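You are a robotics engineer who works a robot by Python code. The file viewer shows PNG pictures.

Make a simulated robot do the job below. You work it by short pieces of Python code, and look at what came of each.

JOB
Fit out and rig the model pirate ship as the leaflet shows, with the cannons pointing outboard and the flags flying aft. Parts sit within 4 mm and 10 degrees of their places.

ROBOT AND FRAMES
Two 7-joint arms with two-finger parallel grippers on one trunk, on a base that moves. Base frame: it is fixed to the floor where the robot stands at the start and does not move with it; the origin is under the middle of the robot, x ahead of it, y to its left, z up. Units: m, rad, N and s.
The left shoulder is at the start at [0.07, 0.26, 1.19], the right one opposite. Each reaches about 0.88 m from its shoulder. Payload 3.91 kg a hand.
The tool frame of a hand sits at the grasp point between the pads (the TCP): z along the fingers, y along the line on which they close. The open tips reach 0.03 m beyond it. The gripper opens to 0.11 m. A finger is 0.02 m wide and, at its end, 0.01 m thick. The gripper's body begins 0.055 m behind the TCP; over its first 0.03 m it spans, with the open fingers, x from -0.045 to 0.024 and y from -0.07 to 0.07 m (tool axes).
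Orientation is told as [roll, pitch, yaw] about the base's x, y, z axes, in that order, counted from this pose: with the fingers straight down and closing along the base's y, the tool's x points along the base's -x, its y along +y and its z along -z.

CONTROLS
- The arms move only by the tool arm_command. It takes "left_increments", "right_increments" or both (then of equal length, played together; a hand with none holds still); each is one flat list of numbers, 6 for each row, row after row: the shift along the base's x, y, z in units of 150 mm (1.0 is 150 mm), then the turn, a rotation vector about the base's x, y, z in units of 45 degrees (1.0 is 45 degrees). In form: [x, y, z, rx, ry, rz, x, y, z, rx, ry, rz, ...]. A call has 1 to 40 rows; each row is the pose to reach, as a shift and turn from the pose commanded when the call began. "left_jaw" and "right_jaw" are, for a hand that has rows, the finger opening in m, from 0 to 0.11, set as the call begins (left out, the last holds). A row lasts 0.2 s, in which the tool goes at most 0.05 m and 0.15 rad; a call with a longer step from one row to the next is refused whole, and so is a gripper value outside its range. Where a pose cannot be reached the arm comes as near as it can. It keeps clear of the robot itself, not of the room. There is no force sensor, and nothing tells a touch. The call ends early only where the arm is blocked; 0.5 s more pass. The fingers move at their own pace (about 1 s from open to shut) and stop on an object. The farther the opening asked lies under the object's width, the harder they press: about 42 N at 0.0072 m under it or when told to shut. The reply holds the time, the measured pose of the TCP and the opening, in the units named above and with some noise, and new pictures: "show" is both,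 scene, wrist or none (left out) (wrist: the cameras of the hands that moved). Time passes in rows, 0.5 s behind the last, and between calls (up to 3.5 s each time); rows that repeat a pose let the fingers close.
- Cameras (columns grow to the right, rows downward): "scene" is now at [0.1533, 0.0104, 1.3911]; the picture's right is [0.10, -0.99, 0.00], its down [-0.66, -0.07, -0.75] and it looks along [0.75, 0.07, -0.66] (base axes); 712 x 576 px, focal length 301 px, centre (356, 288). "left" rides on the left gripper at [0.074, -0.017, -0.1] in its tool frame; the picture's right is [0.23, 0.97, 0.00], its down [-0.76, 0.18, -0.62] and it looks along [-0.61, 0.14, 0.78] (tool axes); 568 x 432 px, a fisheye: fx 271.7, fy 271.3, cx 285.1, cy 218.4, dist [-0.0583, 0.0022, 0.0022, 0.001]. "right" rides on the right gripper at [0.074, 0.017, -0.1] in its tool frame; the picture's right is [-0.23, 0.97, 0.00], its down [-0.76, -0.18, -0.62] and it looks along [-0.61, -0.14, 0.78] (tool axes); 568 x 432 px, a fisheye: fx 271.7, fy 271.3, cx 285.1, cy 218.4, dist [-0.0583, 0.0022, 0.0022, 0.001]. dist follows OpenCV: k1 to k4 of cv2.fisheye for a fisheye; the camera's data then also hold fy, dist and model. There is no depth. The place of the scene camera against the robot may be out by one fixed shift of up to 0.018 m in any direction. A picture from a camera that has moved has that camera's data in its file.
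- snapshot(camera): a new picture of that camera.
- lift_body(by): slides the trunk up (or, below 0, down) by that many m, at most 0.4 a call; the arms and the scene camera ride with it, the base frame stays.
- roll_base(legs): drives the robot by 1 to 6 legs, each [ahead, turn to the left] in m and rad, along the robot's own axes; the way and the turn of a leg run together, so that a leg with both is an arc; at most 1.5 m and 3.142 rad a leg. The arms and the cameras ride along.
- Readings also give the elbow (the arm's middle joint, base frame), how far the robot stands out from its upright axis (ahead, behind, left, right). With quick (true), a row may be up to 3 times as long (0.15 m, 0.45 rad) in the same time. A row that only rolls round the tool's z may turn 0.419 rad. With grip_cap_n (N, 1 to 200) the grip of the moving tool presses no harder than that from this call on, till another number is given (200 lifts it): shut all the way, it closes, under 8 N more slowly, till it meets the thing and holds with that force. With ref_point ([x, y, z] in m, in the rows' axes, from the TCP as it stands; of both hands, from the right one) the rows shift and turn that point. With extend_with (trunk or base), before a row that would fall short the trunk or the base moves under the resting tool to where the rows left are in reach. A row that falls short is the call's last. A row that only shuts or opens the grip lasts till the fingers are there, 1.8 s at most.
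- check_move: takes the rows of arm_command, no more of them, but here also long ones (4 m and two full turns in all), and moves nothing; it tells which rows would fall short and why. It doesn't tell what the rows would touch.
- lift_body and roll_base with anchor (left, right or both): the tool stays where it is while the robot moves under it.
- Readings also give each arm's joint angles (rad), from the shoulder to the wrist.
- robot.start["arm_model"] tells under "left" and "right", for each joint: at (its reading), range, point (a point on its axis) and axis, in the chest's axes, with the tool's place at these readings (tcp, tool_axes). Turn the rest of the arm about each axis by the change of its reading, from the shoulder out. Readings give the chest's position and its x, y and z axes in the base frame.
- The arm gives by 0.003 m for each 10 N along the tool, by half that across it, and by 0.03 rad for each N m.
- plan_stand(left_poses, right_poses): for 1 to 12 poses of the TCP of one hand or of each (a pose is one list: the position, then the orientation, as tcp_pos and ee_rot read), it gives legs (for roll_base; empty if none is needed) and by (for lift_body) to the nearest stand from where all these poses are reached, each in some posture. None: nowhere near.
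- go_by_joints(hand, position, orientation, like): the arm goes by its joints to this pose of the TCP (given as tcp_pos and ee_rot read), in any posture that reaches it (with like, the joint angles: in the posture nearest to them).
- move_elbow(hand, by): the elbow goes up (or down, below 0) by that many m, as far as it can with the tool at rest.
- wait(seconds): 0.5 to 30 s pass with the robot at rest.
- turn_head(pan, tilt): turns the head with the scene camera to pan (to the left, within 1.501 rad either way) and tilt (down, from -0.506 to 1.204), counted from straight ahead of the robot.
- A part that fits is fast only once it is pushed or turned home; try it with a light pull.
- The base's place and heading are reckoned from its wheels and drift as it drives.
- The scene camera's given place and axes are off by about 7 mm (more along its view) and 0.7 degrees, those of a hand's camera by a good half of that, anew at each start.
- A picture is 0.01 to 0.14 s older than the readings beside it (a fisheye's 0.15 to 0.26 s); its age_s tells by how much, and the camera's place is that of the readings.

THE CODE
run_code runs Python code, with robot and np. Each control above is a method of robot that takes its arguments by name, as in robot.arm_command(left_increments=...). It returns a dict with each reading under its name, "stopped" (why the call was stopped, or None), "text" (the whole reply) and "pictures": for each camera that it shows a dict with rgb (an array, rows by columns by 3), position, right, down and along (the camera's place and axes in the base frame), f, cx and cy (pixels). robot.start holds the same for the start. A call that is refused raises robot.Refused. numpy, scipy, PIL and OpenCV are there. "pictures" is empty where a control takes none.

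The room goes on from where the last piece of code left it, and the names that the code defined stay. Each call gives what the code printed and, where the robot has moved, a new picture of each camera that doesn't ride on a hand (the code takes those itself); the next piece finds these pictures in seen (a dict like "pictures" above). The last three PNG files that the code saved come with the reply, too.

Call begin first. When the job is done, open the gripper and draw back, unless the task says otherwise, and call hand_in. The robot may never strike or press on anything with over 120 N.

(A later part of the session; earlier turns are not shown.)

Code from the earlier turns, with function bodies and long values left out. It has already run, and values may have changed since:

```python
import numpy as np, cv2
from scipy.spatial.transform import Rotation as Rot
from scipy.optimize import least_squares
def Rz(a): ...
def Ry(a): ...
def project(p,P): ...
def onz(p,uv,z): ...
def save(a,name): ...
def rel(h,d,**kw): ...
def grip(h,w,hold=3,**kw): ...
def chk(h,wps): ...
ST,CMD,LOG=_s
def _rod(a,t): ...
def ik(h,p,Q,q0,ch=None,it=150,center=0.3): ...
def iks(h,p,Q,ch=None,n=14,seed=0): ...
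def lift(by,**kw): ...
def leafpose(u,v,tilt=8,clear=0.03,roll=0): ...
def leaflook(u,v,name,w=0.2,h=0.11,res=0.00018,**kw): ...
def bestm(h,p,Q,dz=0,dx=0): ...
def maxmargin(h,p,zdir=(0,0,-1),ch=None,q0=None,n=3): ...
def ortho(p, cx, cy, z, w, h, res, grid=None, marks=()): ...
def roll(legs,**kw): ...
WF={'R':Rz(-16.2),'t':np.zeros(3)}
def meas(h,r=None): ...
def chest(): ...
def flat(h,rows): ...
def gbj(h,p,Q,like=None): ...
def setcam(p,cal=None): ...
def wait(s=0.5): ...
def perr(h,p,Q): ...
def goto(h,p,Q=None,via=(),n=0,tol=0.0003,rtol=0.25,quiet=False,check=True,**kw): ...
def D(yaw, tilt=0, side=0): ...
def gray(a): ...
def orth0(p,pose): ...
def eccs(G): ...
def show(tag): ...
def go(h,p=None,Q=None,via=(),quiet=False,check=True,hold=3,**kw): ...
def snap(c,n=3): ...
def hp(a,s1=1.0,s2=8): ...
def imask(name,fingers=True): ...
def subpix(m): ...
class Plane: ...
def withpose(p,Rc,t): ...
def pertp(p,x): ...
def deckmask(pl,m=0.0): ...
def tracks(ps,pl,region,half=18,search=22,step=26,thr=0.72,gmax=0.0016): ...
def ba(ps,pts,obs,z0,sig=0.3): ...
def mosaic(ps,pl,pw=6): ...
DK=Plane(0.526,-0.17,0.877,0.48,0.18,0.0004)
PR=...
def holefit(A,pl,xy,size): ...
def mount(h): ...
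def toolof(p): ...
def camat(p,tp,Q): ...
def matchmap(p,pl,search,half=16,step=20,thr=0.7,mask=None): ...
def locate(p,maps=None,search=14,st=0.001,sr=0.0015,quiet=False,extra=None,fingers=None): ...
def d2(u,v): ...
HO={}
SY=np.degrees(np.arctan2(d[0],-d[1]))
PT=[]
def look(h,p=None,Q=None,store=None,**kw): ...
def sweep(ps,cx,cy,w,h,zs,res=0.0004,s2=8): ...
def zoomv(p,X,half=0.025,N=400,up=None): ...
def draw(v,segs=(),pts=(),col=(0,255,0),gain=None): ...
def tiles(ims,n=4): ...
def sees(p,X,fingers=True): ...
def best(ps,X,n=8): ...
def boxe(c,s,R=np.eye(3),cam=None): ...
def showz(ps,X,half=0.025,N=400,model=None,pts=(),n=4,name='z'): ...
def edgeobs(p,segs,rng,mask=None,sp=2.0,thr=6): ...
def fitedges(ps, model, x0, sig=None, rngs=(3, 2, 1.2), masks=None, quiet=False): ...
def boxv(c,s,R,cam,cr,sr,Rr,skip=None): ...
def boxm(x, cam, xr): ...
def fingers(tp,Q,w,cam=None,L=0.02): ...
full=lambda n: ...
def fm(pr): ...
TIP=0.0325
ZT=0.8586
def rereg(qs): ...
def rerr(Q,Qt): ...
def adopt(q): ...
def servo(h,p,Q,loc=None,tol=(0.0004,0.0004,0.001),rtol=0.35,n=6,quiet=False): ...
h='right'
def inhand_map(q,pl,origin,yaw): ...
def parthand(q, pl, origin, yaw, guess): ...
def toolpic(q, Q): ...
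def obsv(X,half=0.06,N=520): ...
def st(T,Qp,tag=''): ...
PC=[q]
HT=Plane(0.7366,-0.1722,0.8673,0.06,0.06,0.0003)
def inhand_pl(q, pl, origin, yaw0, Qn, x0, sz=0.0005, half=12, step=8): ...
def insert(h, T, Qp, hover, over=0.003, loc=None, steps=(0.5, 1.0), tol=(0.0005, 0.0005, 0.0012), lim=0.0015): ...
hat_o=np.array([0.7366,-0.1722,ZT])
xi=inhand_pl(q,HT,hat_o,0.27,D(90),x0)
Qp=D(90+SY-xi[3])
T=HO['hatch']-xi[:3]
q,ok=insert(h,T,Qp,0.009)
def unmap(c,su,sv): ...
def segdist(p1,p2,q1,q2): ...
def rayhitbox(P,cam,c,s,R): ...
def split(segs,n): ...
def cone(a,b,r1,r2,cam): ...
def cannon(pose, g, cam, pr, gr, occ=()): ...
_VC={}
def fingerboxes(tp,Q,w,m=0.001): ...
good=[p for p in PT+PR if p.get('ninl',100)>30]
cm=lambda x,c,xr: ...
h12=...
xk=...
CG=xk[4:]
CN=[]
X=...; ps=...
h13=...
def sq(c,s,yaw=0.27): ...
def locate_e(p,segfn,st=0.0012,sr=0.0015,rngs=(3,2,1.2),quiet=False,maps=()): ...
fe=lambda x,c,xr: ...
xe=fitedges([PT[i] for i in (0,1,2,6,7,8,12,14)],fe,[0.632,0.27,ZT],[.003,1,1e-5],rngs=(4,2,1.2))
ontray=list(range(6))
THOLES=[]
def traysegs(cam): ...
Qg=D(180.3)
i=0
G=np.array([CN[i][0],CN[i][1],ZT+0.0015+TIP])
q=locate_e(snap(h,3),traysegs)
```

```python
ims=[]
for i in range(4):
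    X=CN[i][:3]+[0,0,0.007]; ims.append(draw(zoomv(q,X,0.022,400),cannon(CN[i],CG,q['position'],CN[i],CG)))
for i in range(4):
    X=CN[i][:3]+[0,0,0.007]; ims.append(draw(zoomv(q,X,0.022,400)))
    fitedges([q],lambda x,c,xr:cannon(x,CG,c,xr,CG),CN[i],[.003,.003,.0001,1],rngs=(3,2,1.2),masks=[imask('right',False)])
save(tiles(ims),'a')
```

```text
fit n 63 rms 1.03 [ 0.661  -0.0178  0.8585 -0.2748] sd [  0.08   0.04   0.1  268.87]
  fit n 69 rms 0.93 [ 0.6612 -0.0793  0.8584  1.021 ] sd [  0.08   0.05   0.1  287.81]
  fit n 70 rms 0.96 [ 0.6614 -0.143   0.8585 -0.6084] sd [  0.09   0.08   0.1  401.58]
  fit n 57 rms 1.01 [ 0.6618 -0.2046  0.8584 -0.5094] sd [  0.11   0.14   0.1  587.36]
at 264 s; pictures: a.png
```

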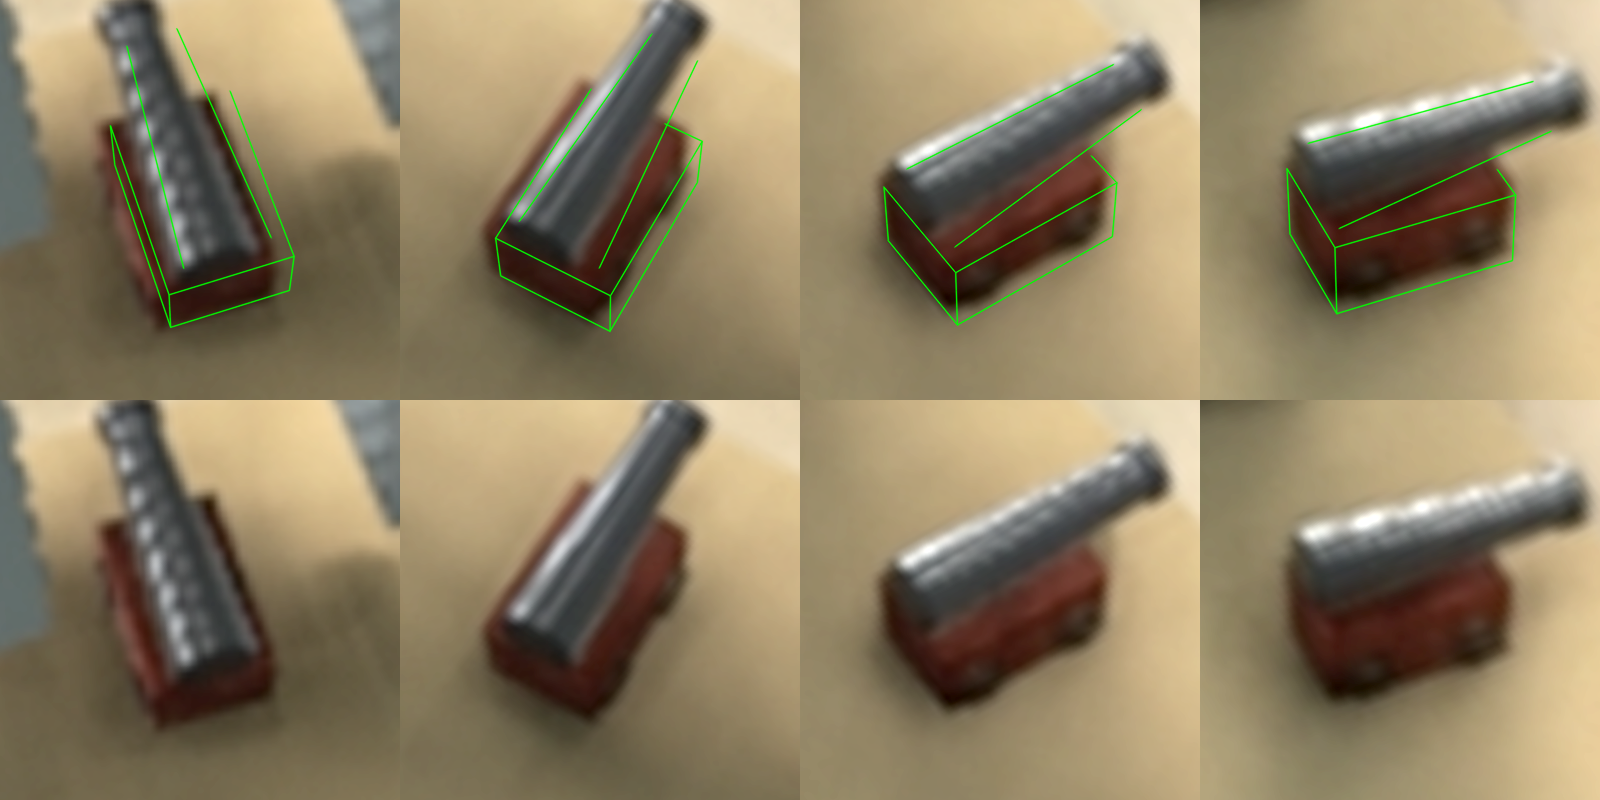

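```python
h14=r'''
from scipy.spatial import ConvexHull
def boxpts(c,s,R=np.eye(3)): return np.array([np.array(c)+R@(np.array([a,b,d])*np.array(s)/2) for a in(-1,1) for b in(-1,1) for d in(-1,1)])
def ringpts(c,r,R=np.eye(3),n=16,ph=0): 
    t=np.arange(n)*2*np.pi/n+ph; return np.array(c)+(R@np.array([r*np.cos(t),r*np.sin(t),0*t])).T
def outline(p,bodies,occ=(),sp=1.5):
    # bodies: list of point sets (convex). Gives samples on the outline of their union: (body,i,j,s,normal)
    U=[project(p,B) for B in bodies]; H=[ConvexHull(u) for u in U]; HO_=[ConvexHull(project(p,B)) for B in occ]; out=[]
    for k,(u,hh) in enumerate(zip(U,H)):
        v=hh.vertices
        for i,j in zip(v,np.roll(v,-1)):
            d=u[j]-u[i]; L=np.linalg.norm(d); n=max(1,int(round(L/sp)))
            if L<0.6: continue
            nn=np.array([d[1],-d[0]])/L
            for s in (np.arange(n)+.5)/n:
                x=u[i]+d*s
                if any(m!=k and (H[m].equations[:,:2]@x+H[m].equations[:,2]).max()<0.8 for m in range(len(U))): continue
                if any((g.equations[:,:2]@x+g.equations[:,2]).max()<1.5 for g in HO_): continue
                out.append((k,i,j,s,*nn,min(1,L/n/sp)))
    return np.array(out).reshape(-1,7)
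def opts(bodies,o):
    off=np.cumsum([0]+[len(b) for b in bodies]); A=np.vstack(bodies); k=off[o[:,0].astype(int)]
    return A[k+o[:,1].astype(int)]*(1-o[:,3:4])+A[k+o[:,2].astype(int)]*o[:,3:4]
def featGB(a): a=a.astype(np.float32); return a[...,1]-a[...,2]+0.1*a[...,1]
def featL(a): a=a.astype(np.float32); return 0.4*(a[...,0]+a[...,1])/2
def search(p,u,n,rg,feat,mask):
    F=feat(p['rgb']); ts=np.arange(-rg-1.5,rg+1.51,0.25); Q=(u[:,None]+ts[None,:,None]*n[:,None]).astype(np.float32)
    t=np.c_[-n[:,1],n[:,0]][:,None].astype(np.float32)
    v=sum(cv2.remap(F,(Q+k*t)[...,0],(Q+k*t)[...,1],cv2.INTER_CUBIC) for k in(-.7,0,.7))/3
    g=(v[:,4:]-v[:,:-4]); tt=ts[2:-2]; j=(g*np.exp(-0.5*(tt/(1.5*rg))**2)).argmax(1); gm=g[np.arange(len(g)),j]
    w=np.maximum(g-0.5*gm[:,None],0)*(np.abs(np.arange(len(tt))[None]-j[:,None])<=6); d=(w*tt).sum(1)/np.maximum(w.sum(1),1e-9)
    ui=np.round(u).astype(int); ins=(ui[:,0]>3)&(ui[:,0]<564)&(ui[:,1]>3)&(ui[:,1]<428); ins[ins]=mask[ui[ins,1],ui[ins,0]]>0
    return u+d[:,None]*n,np.clip((gm-2)/8,0,1)*ins
def fitsil(ps,model,x0,sig,rngs=(5,3,2,1.3),feat=featGB,occ=None,camfn=None,quiet=False,bias=True):
    # model(x)-> list of convex point sets; camfn(p,x)-> picture with another pose; the last unknown is the outline's bias in px
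    x0=np.r_[np.array(x0,float),0]; sig=np.r_[np.array(sig,float),0.3 if bias else 1e-4]; x=x0.copy(); camfn=camfn or (lambda p,x:p)
    for rg in rngs:
        O=[]
        for p in ps:
            c=camfn(p,x[:-1]); B=model(x[:-1]); o=outline(c,B,occ(c) if occ else ())
            if not len(o): O.append(None); continue
            u,w=search(c,project(c,opts(B,o)),o[:,4:6],rg,feat,imask(p['name'],occ is None and p.get('w',0.11)>0.1)); k=w>0; O.append((o[k],u[k],w[k]*o[k,6]))
        def f(x):
            B=model(x[:-1]); r=[]
            for p,oo in zip(ps,O):
                if oo is None or not len(oo[0]): continue
                o,u,w=oo; e=(((project(camfn(p,x[:-1]),opts(B,o))-u)*o[:,4:6]).sum(1)+x[-1])/(0.3*rg); r.append(np.sign(e)*np.sqrt(np.log1p(e*e)*w))
            return np.r_[np.concatenate(r),(x-x0)/sig]
        s=least_squares(f,x,x_scale=np.minimum(sig,np.where(sig>0.05,1,1e-3))); x=s.x
    FIT['n']=sum(len(o[0]) for o in O if o); FIT['rms']=np.sqrt(np.mean(s.fun**2)); FIT['sd']=np.sqrt(np.diag(np.linalg.inv(s.jac.T@s.jac)))
    if not quiet: print('  sil n',FIT['n'],'rms %.2f'%FIT['rms'],x,'sd',np.round(FIT['sd']*1e3,2))
    return x[:-1]
FIT={}
def drawsil(p,bodies,X,half=0.022,N=400,occ=()):
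    v=zoomv(p,X,half,N); A=draw(v); o=outline(p,bodies,occ,sp=0.8)
    for u in project(v,opts(bodies,o)): cv2.circle(A,(int(round(u[0])),int(round(u[1]))),1,(0,255,0),-1)
    return A
def cannonb(pose,g):
    R=Rz(pose[3]); o=np.array(pose[:3]); Rb=R@Ry(90)
    return [boxpts(o+[0,0,g[2]/2],g[:3],R),np.vstack([ringpts(o+R@np.array([g[7],0,g[3]]),g[5],Rb,12),ringpts(o+R@np.array([g[8],0,g[4]]),g[6],Rb,12)])]
def fingerb(p,m=0.0):
    tp,Q=toolof(p); w=p['w']; out=[]
    for sg in(-1,1):
        out.append(boxpts(tp+Q@np.array([0,sg*(w/2+0.0062),TIP-0.015]),(0.02+m,0.011+m,0.03+m),Q)); out.append(boxpts(tp+Q@np.array([0,sg*(w/2+0.010),TIP-0.055]),(0.021+m,0.019+m,0.062),Q))
    return out
'''
open('h14.py','w').write(h14); exec(h14)
X=np.array([0.6616,-0.1414,0.865]); ps=best(good,X,12)
xk=fitsil(ps,lambda x:cannonb(x[:4],x[4:]),[0.6616,-0.1414,ZT,0.27,0.0215,0.014,0.0098,0.0135,0.0145,0.0046,0.003,0.0105,-0.021],[.002,.002,.0002,.3,.001,.0003,.001]+[.002]*6,rngs=(2,1.5,1.3))
CG=xk[4:]; CN=[]
for v0 in [-0.0177,-0.0795,-0.1414,-0.2032,-0.2653,-0.3275]:
    X=np.array([0.6616-(v0+0.1414)*0.0047,v0,0.865])
    CN.append(fitsil(best(good,X,10),lambda x:cannonb(x,CG),[X[0],v0,ZT,0.27],[.003,.003,.0001,1],rngs=(2,1.3)))
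THOLES=[]
def traybodies():
    B=[b for i in ontray for b in cannonb(CN[i],CG)]
    return B+[boxpts(c,(s,s,1e-5),Rz(0.27)) for c,s in THOLES]
def locate_s(p,bodies,quiet=False,feat=featGB,rngs=(6,4,2,1.3),st=0.0015):
    p0=setcam(dict(p)); bodies=[b for b in bodies if np.linalg.norm(b.mean(0)-p0['position'])<0.28 and (b.mean(0)-p0['position'])@p0['along']>0.02]
    x=fitsil([p0],lambda x:bodies,np.zeros(6),[0.0012]*3+[st]*3,rngs=rngs,camfn=pertp,occ=lambda c:fingerb(c,0.001),quiet=True,feat=feat)
    q=pertp(p0,x); q['ninl']=FIT['n']; q['true']=toolof(q)
    if not quiet: tp,Q=q['true']; print('  locs n',FIT['n'],'rms %.2f'%FIT['rms'],'tool',tp,'-cmd',np.round((tp-p['cmd'][0])*1e3,1),'-read',np.round(x[3:]*1e3,1),np.round(np.degrees(x[:3]),2),'sd',np.round(FIT['sd'][3:6]*1e3,2))
    return q
q=locate_s(q,traybodies())
save(tiles([drawsil(p,cannonb(CN[2],CG),CN[2][:3]+[0,0,.007]) for p in ps[:4]]+[drawsil(q,cannonb(CN[i],CG),CN[i][:3]+[0,0,.007]) for i in range(4)]),'a')
F=featGB(q['rgb']); save(cv2.resize(np.clip(F*3,0,255).astype(np.uint8)[:260],None,fx=2,fy=2),'b')
```

```text
sil n 860 rms 0.61 [ 0.6617 -0.1415  0.8583  0.5436  0.0212  0.0137  0.0096  0.0137  0.0145  0.0039  0.0031  0.011  -0.0212  0.2388] sd [  0.05   0.02   0.13 109.43   0.18   0.18   0.21   0.21   0.16   0.13   0.09   0.11   0.1  110.6 ]
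  sil n 653 rms 0.58 [ 0.6608 -0.0178  0.8584  0.8202  0.1393] sd [  0.04   0.03   0.05 130.43  21.37]
  sil n 768 rms 0.66 [ 0.6613 -0.0797  0.8585  0.6971  0.2917] sd [  0.03   0.02   0.06 115.53  22.01]
  sil n 743 rms 0.60 [ 0.6616 -0.1415  0.8584  0.5323  0.2204] sd [  0.03   0.02   0.05 122.21  22.45]
  sil n 694 rms 0.62 [ 0.6621 -0.2032  0.8585  0.5535  0.1756] sd [  0.03   0.03   0.05 131.68  22.57]
  sil n 557 rms 0.57 [ 0.6625 -0.2652  0.8584  0.5318  0.1568] sd [  0.04   0.03   0.05 150.28  24.08]
  sil n 402 rms 0.57 [ 0.6628 -0.3271  0.8586  0.0133  0.1069] sd [  0.05   0.05   0.07 206.69  30.09]
  locs n 342 rms 0.55 tool [ 0.6601 -0.0164  0.9211] -cmd [-0.9  1.4 -1.5] -read [-0.5  1.9 -0.2] [-0.04  0.    0.05] sd [0.2  0.16 0.15]
at 264 s; pictures: a.png, b.png
```

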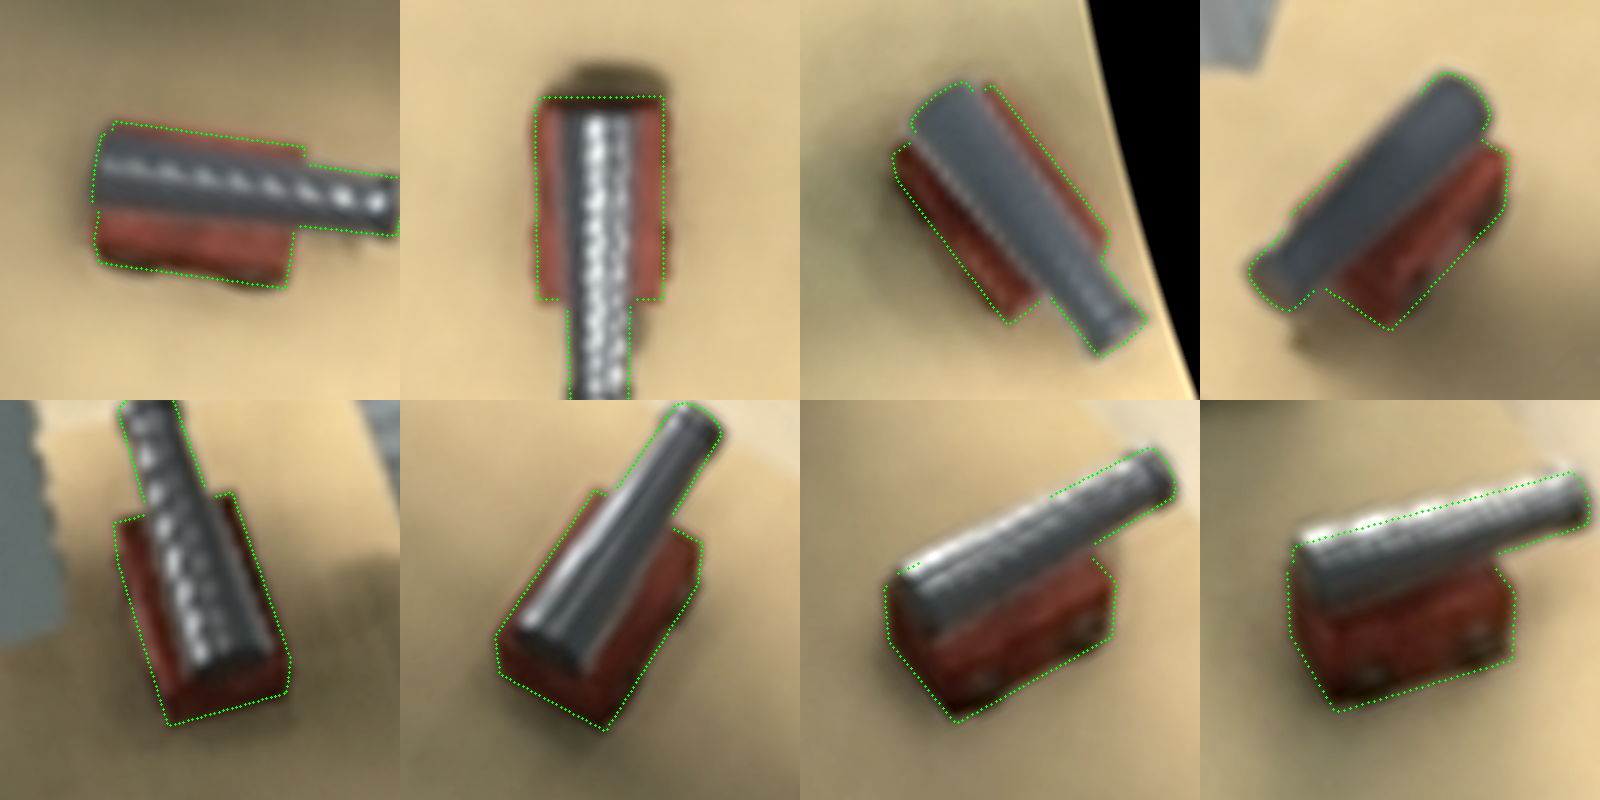

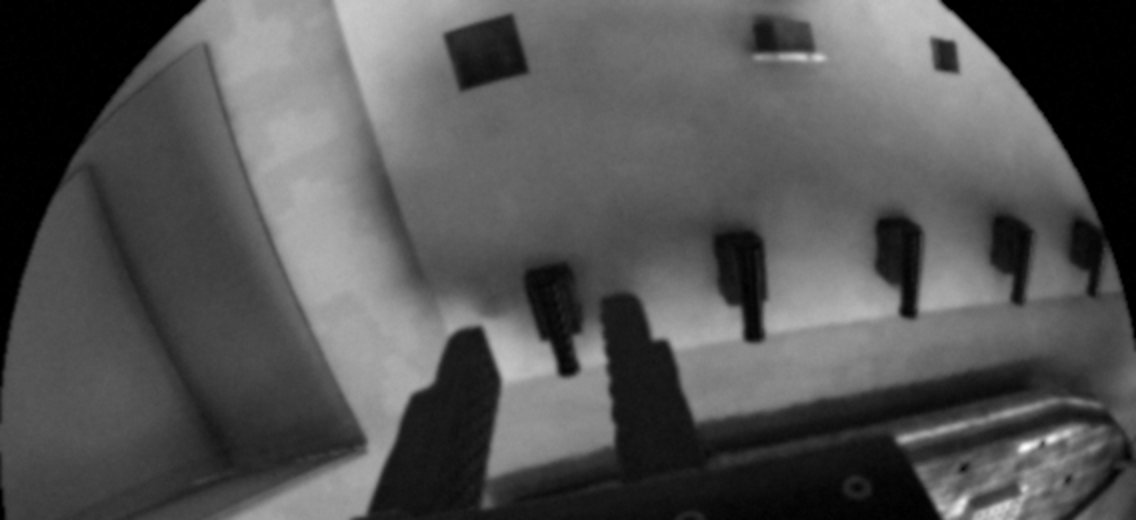

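```python
for c,s in [((0.746,-0.0173),0.0205),((0.7366,-0.1722),0.0122)]:
    x=fitsil([q],lambda x:[boxpts((x[0],x[1],ZT),(x[2],x[2],1e-5),Rz(0.27))],[*c,s],[.002,.002,.001],rngs=(3,2,1.3),bias=False); THOLES.append(((x[0],x[1],ZT),x[2]))
def inhand_s(q,model,Qn,x0,sig,feat=featGB,quiet=False,rngs=(3,2,1.3)):
    tq=camat(q,np.zeros(3),Qn)
    x=fitsil([tq],model,x0,sig,rngs=rngs,occ=lambda c:fingerb(c,0.0),quiet=True,feat=feat)
    if not quiet: print('  inhand n',FIT['n'],'rms %.2f'%FIT['rms'],np.round(x[:3]*1e3,2),np.round(x[3:],2),'sd',np.round(FIT['sd'][:3]*1e3,2))
    return x,drawsil(tq,model(x),np.array(x[:3])+[0,0,0.007],occ=fingerb(tq))
def pick_cannon(i,via=()):
    Qg=D(180.3); G=np.array([CN[i][0],CN[i][1],ZT+0.0015+TIP]); loc=lambda:locate_s(snap(h,3),traybodies(),quiet=True)
    if np.linalg.norm(CMD[h][0]-G-[0,0,0.03])>0.002: go(h,G+[0,0,0.03],Qg,via=via,jaw=0.032,quiet=True)
    q=loc(); e=q['true'][0]-CMD[h][0]; print('  off',np.round(e*1e3,1))
    go(h,G+[0,0,0.004]-e,Rot.from_rotvec(-np.radians(rerr(q['true'][1],Qg))).as_matrix()@Qg,step=0.01,quiet=True)
    q=servo(h,G,Qg,loc=loc,tol=(0.001,0.0005,0.0007),rtol=0.5)
    grip(h,0.0,hold=8,grip_cap_n=15,quiet=True)
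    qg=loc(); x0=np.r_[CN[i][:3]-qg['true'][0],0]; x0[2]=ZT-qg['true'][0][2]; print('  w',qg['w'],'at grasp',np.round(x0*1e3,2))
    x1,A1=inhand_s(qg,lambda x:cannonb(x,CG),D(180),x0,[.001,.001,1e-5,1])
    rel(h,(0,0,0.009),step=0.002,hold=0,quiet=True); rel(h,(0,0,0.021),step=0.01,hold=3,quiet=True); ontray.remove(i)
    q=snap(h,4); x2,A2=inhand_s(q,lambda x:cannonb(x,CG),D(180),x1,[.001,.001,1e-5,1])
    return x2,[A1,A2],q
xi,ims,q=pick_cannon(0)
rel(h,(-0.02,0,0.02),quiet=True); q=locate_s(snap(h,4),traybodies())
x=fitsil([q],lambda x:[boxpts((x[0],x[1],ZT),(x[2],x[2],1e-5),Rz(0.27))],[*CN[0][:2],0.006],[.002,.002,.001],rngs=(3,2,1.3),bias=False); print(x[:2]-CN[0][:2])
ims.append(drawsil(q,[boxpts((x[0],x[1],ZT),(x[2],x[2],1e-5))],(x[0],x[1],ZT)))
save(tiles(ims),'a'); save(q,'right')
```

```text
sil n 89 rms 0.23 [ 0.7457 -0.0175  0.0208 -0.    ] sd [0.04 0.04 0.06 0.1 ]
  sil n 39 rms 0.34 [ 0.7365 -0.1719  0.0127  0.    ] sd [0.09 0.09 0.12 0.1 ]
  off [-0.9  1.3 -1.5]
  servo 0 n 533 [ 0.76 -0.67  3.57] [ 0.26 -0.34 -0.03]
  servo 1 n 514 [ 0.04 -0.25 -0.14] [ 0.23  0.27 -0.01]
  w 0.0132 at grasp [  0.02  -0.24 -34.49   0.  ]
  inhand n 33 rms 0.47 [  0.25  -0.54 -34.49] [-0.51] sd [0.17 0.23 0.01]
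  inhand n 29 rms 0.49 [  0.27  -0.52 -34.49] [-0.48] sd [0.1  0.15 0.01]
  locs n 277 rms 0.48 tool [ 0.6395 -0.0182  0.9454] -cmd [-1.5  0.3  0.8] -read [-0.8 -0.3 -0.1] [ 0.08 -0.03 -0.05] sd [0.23 0.18 0.14]
  sil n 22 rms 0.33 [ 0.6612 -0.0176  0.0062  0.    ] sd [0.1  0.11 0.15 0.1 ]
[0.0003 0.0002]
at 273 s; pictures: scene, a.png, right.png
```

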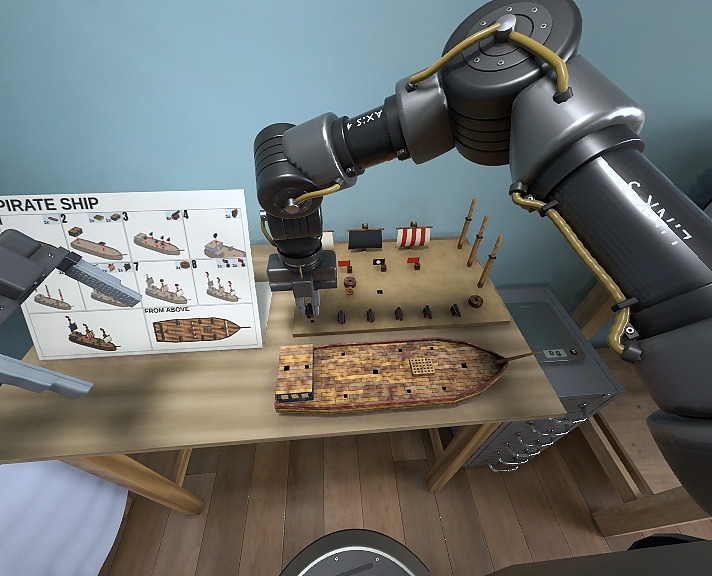

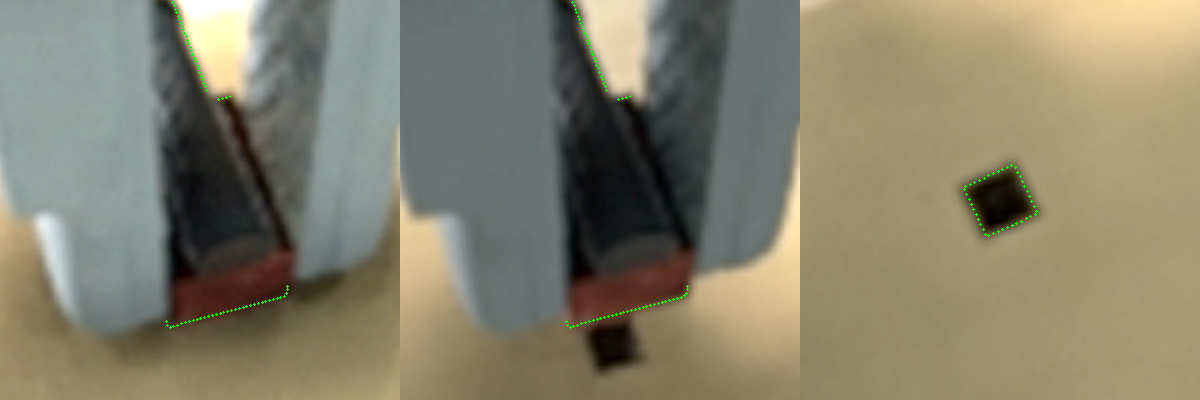

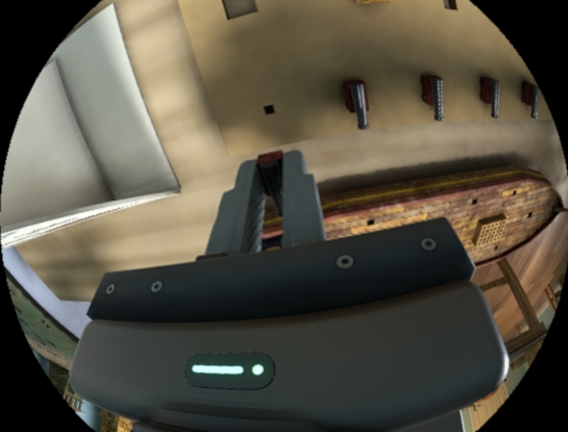

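```python
THOLES.append(((x[0],x[1],ZT),0.0062))
def peg_of(xi): return np.array([xi[0]+0.0001,0.5*xi[1]+0.0001,xi[2]])
def place_cannon(key,xi,turn=0,via=()):
    Rr=Rz(SY+turn); Qp=Rr@D(180); T=HO[key]-Rr@peg_of(xi)+[0,0,0.0005]
    go(h,T+[0,0,0.018],Qp,via=list(via)+[(T+[0,0,0.045],Qp)])
    q=locate(snap(h,3),quiet=True,st=0.002); e=q['true'][0]-CMD[h][0]
    go(h,T+[0,0,0.0095]-e,Rot.from_rotvec(-np.radians(rerr(q['true'][1],Qp))).as_matrix()@Qp,step=0.01,quiet=True)
    q,ok=insert(h,T,Qp,0.0085,over=0.002); print('seated',ok)
    return q,ok,T,Qp
def release(w,up=0.045,back=0.002):
    rel(h,(0,0,back),step=0.0015,hold=0,quiet=True); grip(h,w,hold=4,quiet=True); rel(h,(0,0,0.02),step=0.007,hold=0,quiet=True); rel(h,(0,0,up-0.02),step=0.015,hold=3,quiet=True)
q,ok,T,Qp=place_cannon('s1',xi,via=[((0.6,-0.07,0.965),None)])
save(q,'right')
```

```text
right -> [ 0.4801 -0.0789  0.9352] err [4.4 3.1 2. ] [0.11 0.17 0.02] w 0.0132 q [ 1.97  0.11 -1.98  2.22 -1.04  0.11  0.65]
  servo 0 n 250 [-0.01 -0.98  1.14] [ 0.11 -0.2  -0.09]
  servo 1 n 246 [-1.09 -0.74  0.01] [ 0.11 -0.2  -0.07]
  servo 2 n 248 [-0.66 -0.24  0.98] [-0.35  0.35 -0.03]
  servo 3 n 245 [-0.49  0.47  0.16] [ 0.1  -0.16 -0.06]
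  down cmd 4.3 n 236 true [-0.45  0.21  4.8 ] [ 0.17 -0.29 -0.08]
  down cmd 0.0 n 233 true [-0.46 -0.2   0.33] [ 0.09 -0.47 -0.11]
  down cmd -2.0 n 231 true [-0.48 -0.17  0.3 ] [ 0.07 -0.5  -0.1 ]
seated True
at 283 s; pictures: scene, right.png
```

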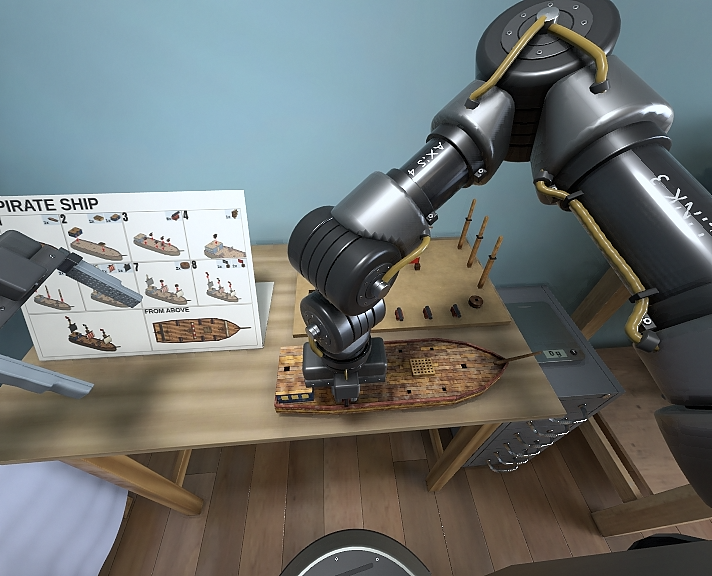

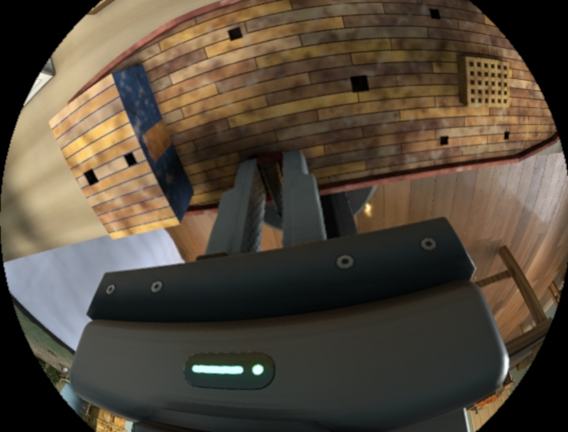

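```python
def featGB2(a): a=a.astype(np.float32); return 0.8*(a[...,1]-a[...,2])+0.2*a[...,1]
def check_cannon(key,turn,q=None):
    q=q or locate(snap(h,4),quiet=True); PC.append(q); pose=np.r_[HO[key]+[0,0,0.0005],SY+turn]
    return drawsil(q,cannonb(pose,CG),HO[key]+[0,0,0.007],0.028)
release(0.028); unmap(HO['s1'],0.026,0.018)
ims=[check_cannon('s1',0)]
xi,im,q=pick_cannon(1,via=[((0.6,-0.08,0.965),None)]); ims+=im
THOLES.append(((CN[1][0]+0.0002,CN[1][1],ZT),0.0062))
save(tiles(ims),'a')
chk(h,[((0.6,-0.08,0.965),D(240)),((0.56,-0.079,0.965),D(360)),((0.56,-0.079,0.917),D(360))])
```

```text
off [-1.7 -0.1 -0.5]
  servo 0 n 570 [0.45 0.2  4.19] [ 0.06 -0.05 -0.04]
  servo 1 n 563 [0.77 0.42 0.54] [ 0.09 -0.1  -0.06]
  w 0.0133 at grasp [ -1.33  -0.78 -34.54   0.  ]
  inhand n 29 rms 0.52 [ -1.87  -0.49 -34.54] [-0.8] sd [0.27 0.25 0.01]
  inhand n 31 rms 0.52 [ -1.46  -0.55 -34.54] [-0.64] sd [0.13 0.16 0.01]
every row is in reach
at 298 s; pictures: scene, a.png
```

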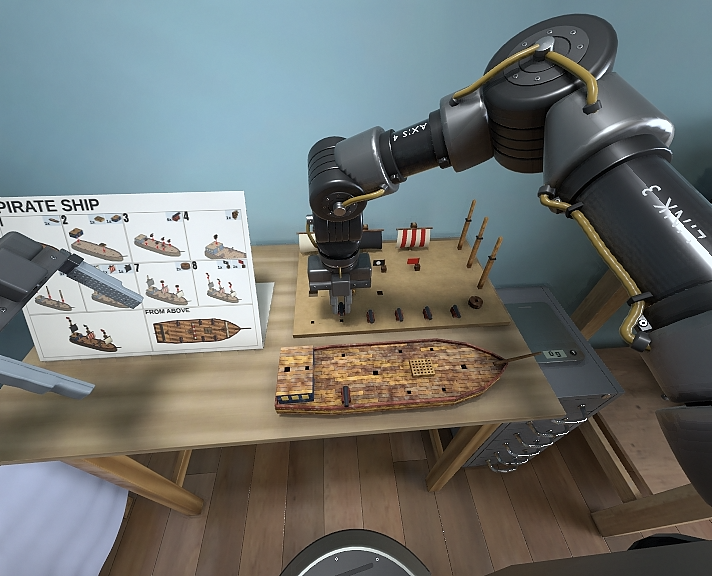

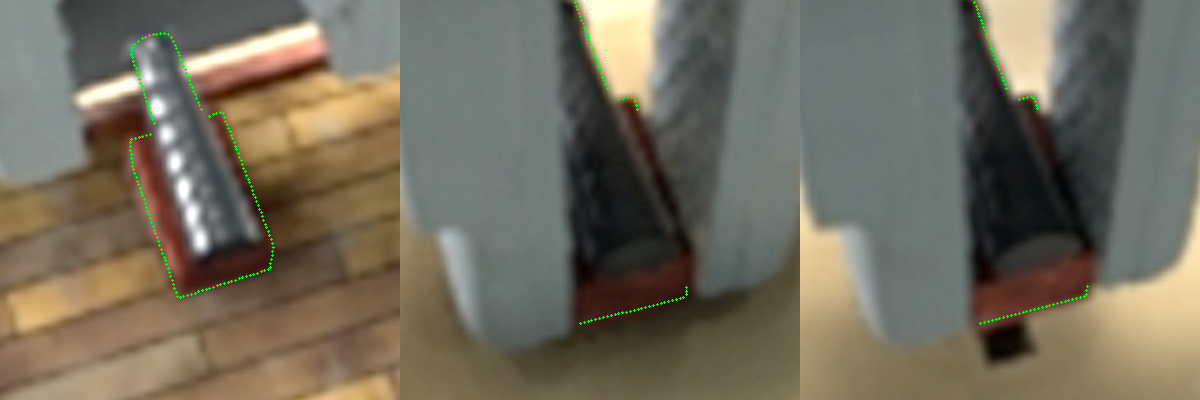

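```python
q,ok,T,Qp=place_cannon('p1',xi,180,via=[((0.6,-0.08,0.965),D(240))])
a=q['rgb']
if ok:
    release(0.028); unmap(HO['p1'],0.026,0.018); save(check_cannon('p1',180),'a')
save(a,'right')
```

```text
right -> [ 0.559  -0.0789  0.9353] err [ 0.7 -1.4  2.3] [-0.06 -0.06 -0.24] w 0.0133 q [ 2.1   0.09 -2.27  2.01 -0.78  0.24 -2.71]
  servo 0 n 288 [ 0.28 -0.09  0.47] [-0.05 -0.01  0.23]
  down cmd 4.5 n 287 true [0.92 0.16 4.93] [-0.03  0.    0.23]
  down cmd 0.0 n 284 true [0.48 0.4  1.83] [-0.04  0.14  0.23]
  down cmd -2.0 n 280 true [ 0.49  0.54 -0.21] [-0.15  0.15  0.19]
seated True
at 313 s; pictures: scene, a.png, right.png
```

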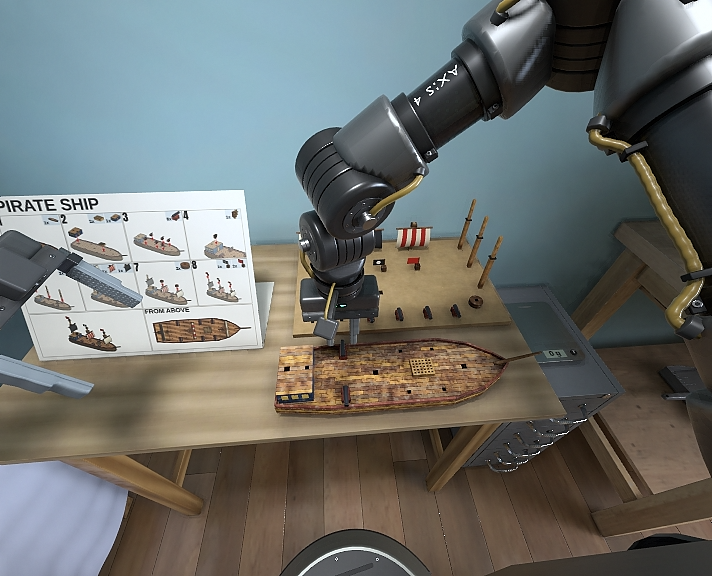

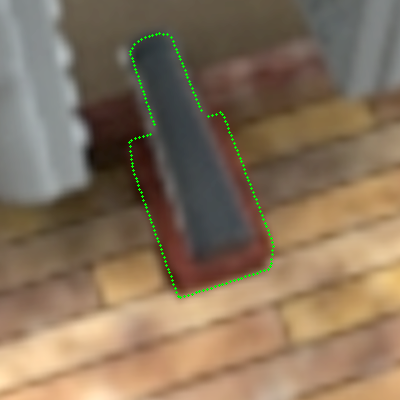

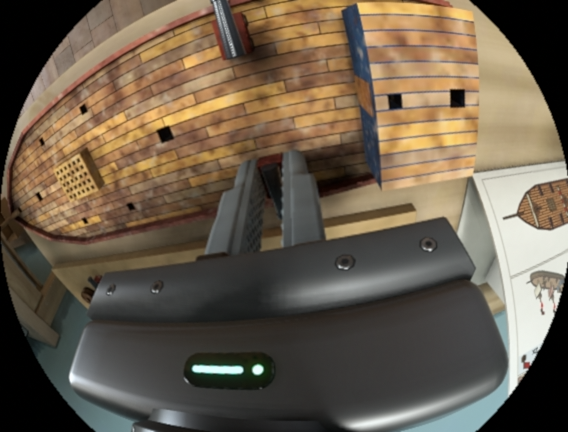

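```python
PC.append(locate(snap(h,4)))
for k in ['p2','p3']: chk(h,[(HO[k]+[0,0,0.08],D(360.3)),(HO[k]+[0,0,0.034],D(360.3))])
for k in ['s2','s3']: chk(h,[(HO[k]+[0,0,0.08],D(270)),(HO[k]+[0,0,0.08],D(180.3)),(HO[k]+[0,0,0.034],D(180.3))])
def cycle(i,key,turn):
    v=CN[i][1]; ims=[]
    cur=Rot.from_matrix(CMD[h][1]@D(180).T).magnitude()>1.6
    xi,im,q=pick_cannon(i,via=[((0.6,(v+CMD[h][0][1])/2,0.965),D(250) if cur else D(180.3))]); ims+=im
    THOLES.append(((CN[i][0]+0.0002,CN[i][1],ZT),0.0062))
    q,ok,T,Qp=place_cannon(key,xi,turn,via=[((0.62,(v+HO[key][1])/2,0.965),D(250) if turn else None)])
    if ok:
        release(0.028); unmap(HO[key],0.026,0.018); ims.append(check_cannon(key,turn))
    save(tiles(ims),'c_'+key); return ok,xi,T,Qp
ok,xi,T,Qp=cycle(2,'p2',180)
```

```text
loc n 309 / 317 med 0.10 tool [ 0.5605 -0.0769  0.9619] -cmd [ 0.6  0.5 -0.9] [-0.31  0.2  -0.03] -read [-0.6 -1.2  0.3]
every row is in reach
every row is in reach
right hand would fall short: row 22, 23 (row 22: joint 4, 5, 7 at its end (1 is at the shoulder); short by 0.002 m and 2.653 rad; another posture of the arm reaches the last pose; with extend_with the robot looks for a place from which the rows are in reach)
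right hand would fall short: row 11, 12, 13, 14, 15, 16, 18, 19, 20, 21, 22, 23 (row 11: joint 3, 4 at its end (1 is at the shoulder); short by 0.006 m and 0.052 rad; another posture of the arm reaches the last pose; with extend_with the robot looks for a place from which the rows are in reach)
Traceback (most recent call last):
  File "code56", line 14, in <module>
    ok,xi,T,Qp=cycle(2,'p2',180)
               ~~~~~^^^^^^^^^^^^
  File "code56", line 8, in cycle
    xi,im,q=pick_cannon(i,via=[((0.6,(v+CMD[h][0][1])/2,0.965),D(250) if cur else D(180.3))]); ims+=im
            ~~~~~~~~~~~^^^^^^^^^^^^^^^^^^^^^^^^^^^^^^^^^^^^^^^^^^^^^^^^^^^^^^^^^^^^^^^^^^^^^^
  File "code52", line 11, in pick_cannon
    if np.linalg.norm(CMD[h][0]-G-[0,0,0.03])>0.002: go(h,G+[0,0,0.03],Qg,via=via,jaw=0.032,quiet=True)
                                                     ~~^^^^^^^^^^^^^^^^^^^^^^^^^^^^^^^^^^^^^^^^^^^^^^^^
RuntimeError: check: right hand would fall short: row 22 (row 22: joint 3, 7 at its end (1 is at the shoulder); short by 0.006 m and 3.124 rad; another posture of the arm reaches the last pose; with extend_with the robot looks for a place from which the rows are in reach)
at 313 s; pictures: scene
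```

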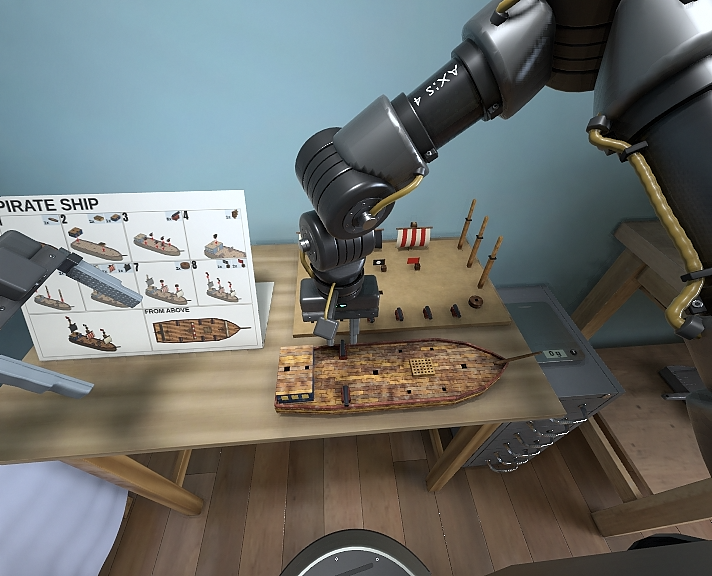

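```python
def flat(h,rows):
    p0,Q0=CMD[h]; B=WF['R'].T; out=[]; prev=np.zeros(3)
    for p,Q in rows:
        r=Rot.from_matrix(Q@Q0.T).as_rotvec(); n=np.linalg.norm(r)
        if n>2:
            r2=r*(n-2*np.pi)/n
            if np.linalg.norm(r2-prev)<np.linalg.norm(r-prev): r=r2
        prev=r; out+=list(B@(p-p0)/0.15)+list(B@r/(np.pi/4))
    return [float(x) for x in out]
for k in ['s2','s3']: chk(h,[(HO[k]+[0,0,0.08],D(270)),(HO[k]+[0,0,0.08],D(180.3)),(HO[k]+[0,0,0.034],D(180.3))])
ok,xi,T,Qp=cycle(2,'p2',180)
```

```text
every row is in reach
right hand would fall short: row 11, 12, 13, 14, 15, 16, 18, 19, 20, 21, 22 (row 11: joint 3, 4 at its end (1 is at the shoulder); short by 0.006 m and 0.052 rad; another posture of the arm reaches the last pose; with extend_with the robot looks for a place from which the rows are in reach)
  off [-0.5  0.9  0.8]
  servo 0 n 570 [ 0.42 -0.35  2.67] [-0.25 -0.01 -0.  ]
  servo 1 n 579 [ 0.55 -0.56  0.02] [ 0.3  -0.06 -0.02]
  servo 2 n 574 [-0.18  1.32  0.94] [-0.28 -0.05 -0.02]
  servo 3 n 573 [-0.02 -0.04 -0.38] [ 0.22 -0.02 -0.06]
  w 0.0134 at grasp [  0.14  -0.67 -33.36   0.  ]
  inhand n 32 rms 0.48 [ -0.26  -0.42 -33.36] [-0.45] sd [0.21 0.24 0.01]
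  inhand n 29 rms 0.55 [ -0.05  -0.47 -33.36] [-0.32] sd [0.11 0.15 0.01]
right -> [ 0.5609 -0.1855  0.9341] err [ 2.6 -0.6  2.8] [ 0.12 -0.23 -0.24] w 0.0134 q [ 2.07  0.4  -2.24  2.18 -0.95  0.13 -2.88]
  servo 0 n 302 [0.39 0.25 1.51] [-0.03 -0.12  0.24]
  servo 1 n 299 [-0.18  0.42 -0.22] [-0.02  0.18 -0.02]
  down cmd 4.1 n 291 true [-0.2   0.33  3.27] [-0.07  0.07 -0.04]
  down cmd 0.0 n 288 true [-0.25  0.31  0.13] [-0.05  0.   -0.03]
  down cmd -2.0 n 290 true [-0.29  0.34 -0.29] [-0.09 -0.05  0.  ]
seated True
at 346 s; pictures: scene, c_p2.png
```

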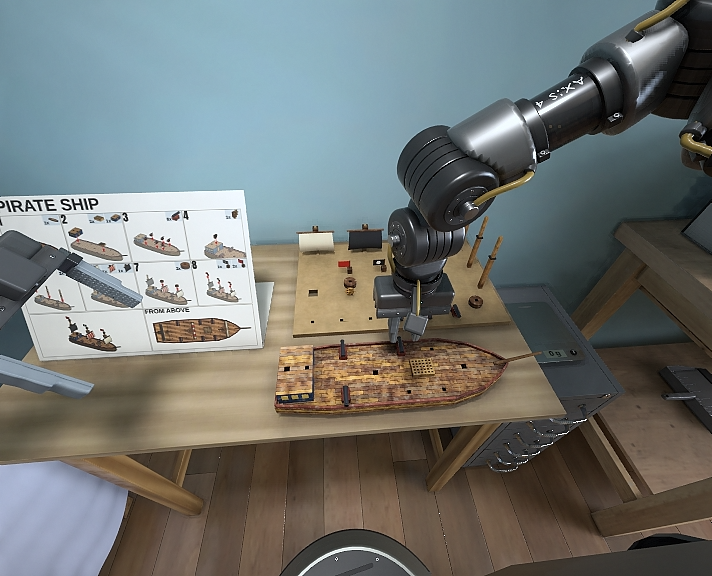

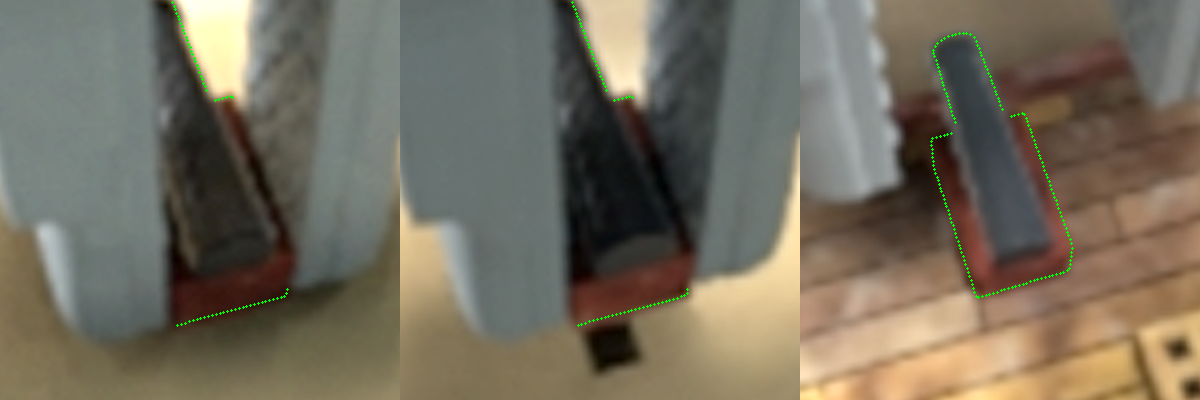

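```python
ok,xi,T,Qp=cycle(3,'p3',180)
```

```text
off [0.1 0.2 0.7]
  servo 0 n 478 [0.11 1.23 2.12] [-0.22 -0.02  0.04]
  servo 1 n 469 [-0.98 -0.91  0.02] [-0.2  -0.03  0.01]
  servo 2 n 471 [0.31 0.   0.98] [0.28 0.01 0.02]
  servo 3 n 470 [ 0.36 -0.03 -0.41] [ 0.27 -0.    0.03]
  w 0.0135 at grasp [ -0.57  -0.09 -33.79   0.  ]
  inhand n 34 rms 0.46 [ -0.53  -0.44 -33.79] [-0.52] sd [0.23 0.25 0.01]
  inhand n 31 rms 0.52 [ -0.3   -0.49 -33.79] [-0.19] sd [0.1  0.16 0.01]
right -> [ 0.561  -0.2454  0.9345] err [3.5 1.1 0.6] [-0.17 -0.17 -0.13] w 0.0135 q [ 2.05  0.58 -2.22  2.24 -1.04  0.1  -3.  ]
  servo 0 n 258 [ 0.95 -0.41  1.95] [-0.12  0.25 -0.17]
  servo 1 n 258 [-0.14 -1.55  0.61] [ 0.1  -0.    0.09]
  servo 2 n 264 [-1.12 -0.07 -0.63] [ 0.08 -0.01  0.12]
  servo 3 n 259 [ 0.05 -1.18 -0.78] [ 0.09 -0.02  0.09]
  servo 4 n 261 [ 0.22 -0.13  0.04] [ 0.08 -0.01  0.11]
  down cmd 4.3 n 257 true [0.24 0.21 5.25] [ 0.09 -0.02  0.11]
  down cmd 0.0 n 240 true [ 0.41  0.22 -0.08] [0.08 0.03 0.11]
  down cmd -2.0 n 240 true [ 0.13  0.27 -0.33] [ 0.06 -0.21  0.05]
seated True
at 381 s; pictures: scene, c_p3.png
```

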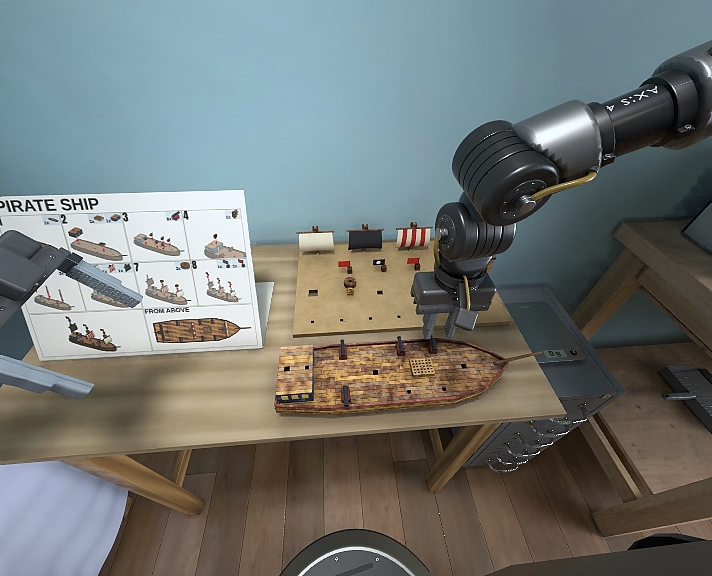

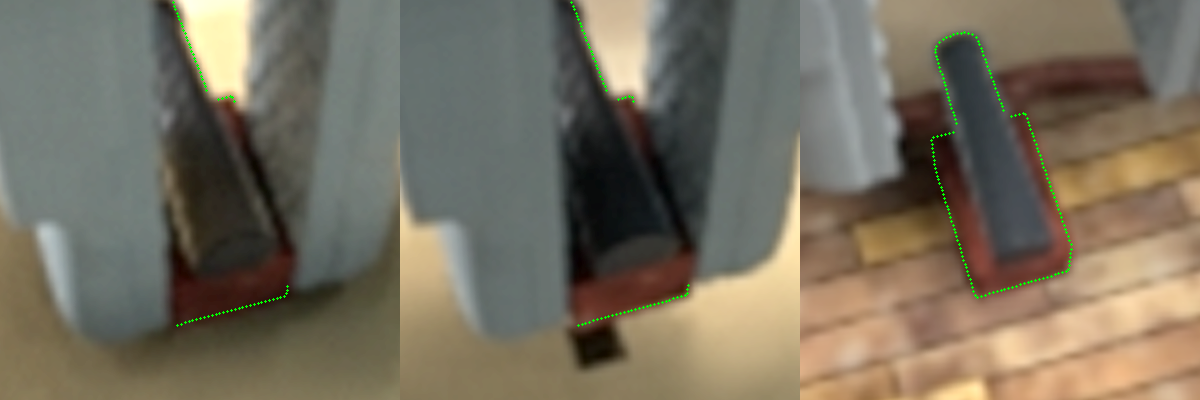

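```python
go(h,(0.60,-0.25,0.98),D(270),quiet=True)
PT.append(locate(snap(h,4)))
lift(0.11); 
go('left',(0.48,0.2,1.15),D(-90,35),quiet=True)
q=look(h,(0.62,-0.30,0.99),D(290,20),PT)
q=look(h,(0.62,-0.28,0.98),D(310,30),PT)
good=[p for p in PT+PR if p.get('ninl',100)>30]
X=np.array([0.80,-0.42,0.93]); VM=showz(best(good,X),X,0.13,N=500,name='a',n=3)
```

```text
loc n 186 / 196 med 0.08 tool [ 0.6005 -0.25    0.9805] -cmd [0.5 0.  0.5] [ 0.29  0.18 -0.15] -read [-1.1 -0.5  0.8]
lift None [0.1165, -0.04, 1.2873] [0.4057, 0.3258, 1.211] [0.6484, -0.0735, 1.0906]
  loc n 96 / 102 med 0.06 tool [ 0.6172 -0.2964  0.99  ] -cmd [-2.8  3.6  0. ] [ 0.07 -0.1   0.25] -read [-0.3  1.  -0. ]
  loc n 82 / 84 med 0.06 tool [ 0.6162 -0.2772  0.9806] -cmd [-3.8  2.8  0.6] [ 0.29 -0.22  0.05] -read [-2.2  1.3 -0.1]
at 391 s; pictures: scene, a.png
```

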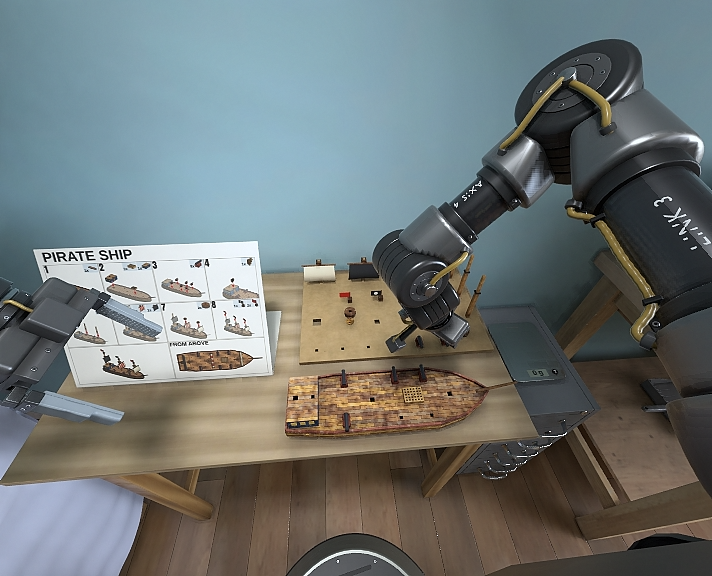

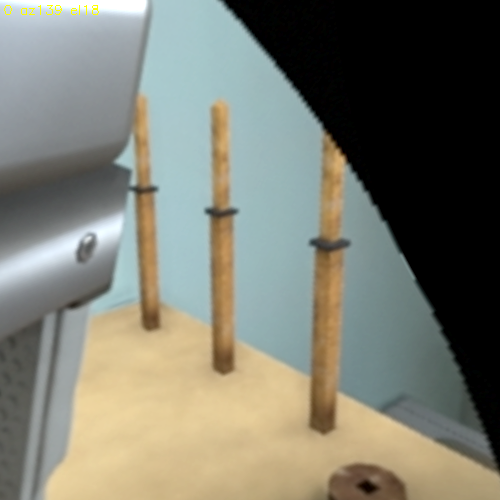

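```python
v=VM[0]
for uv in [(322,428),(223,370),(151,327)]: print(onz(v,uv,ZT))
MV=[v['src']]
q=look(h,(0.64,-0.27,1.04),D(300,40),PT); MV.append(q)
q=look(h,(0.64,-0.33,1.03),D(330,40),PT); MV.append(q)
X=np.array([0.80,-0.40,0.93]); VM=showz(MV,X,0.13,N=560,name='a',n=3)
```

```text
[ 0.7373 -0.4109  0.8586]
[ 0.8123 -0.4107  0.8586]
[ 0.8878 -0.4111  0.8586]
  loc n 65 / 67 med 0.05 tool [ 0.6372 -0.2661  1.0399] -cmd [-2.8  3.9 -0.1] [ 0.01 -0.1  -0.02] -read [-1.5  1.3  0.4]
  loc n 0 / 0 med nan tool [ 0.6383 -0.3292  1.0312] -cmd [-1.7  0.8  1.2] [ 0.02 -0.61 -0.02] -read [0. 0. 0.]
at 394 s; pictures: scene, a.png
```

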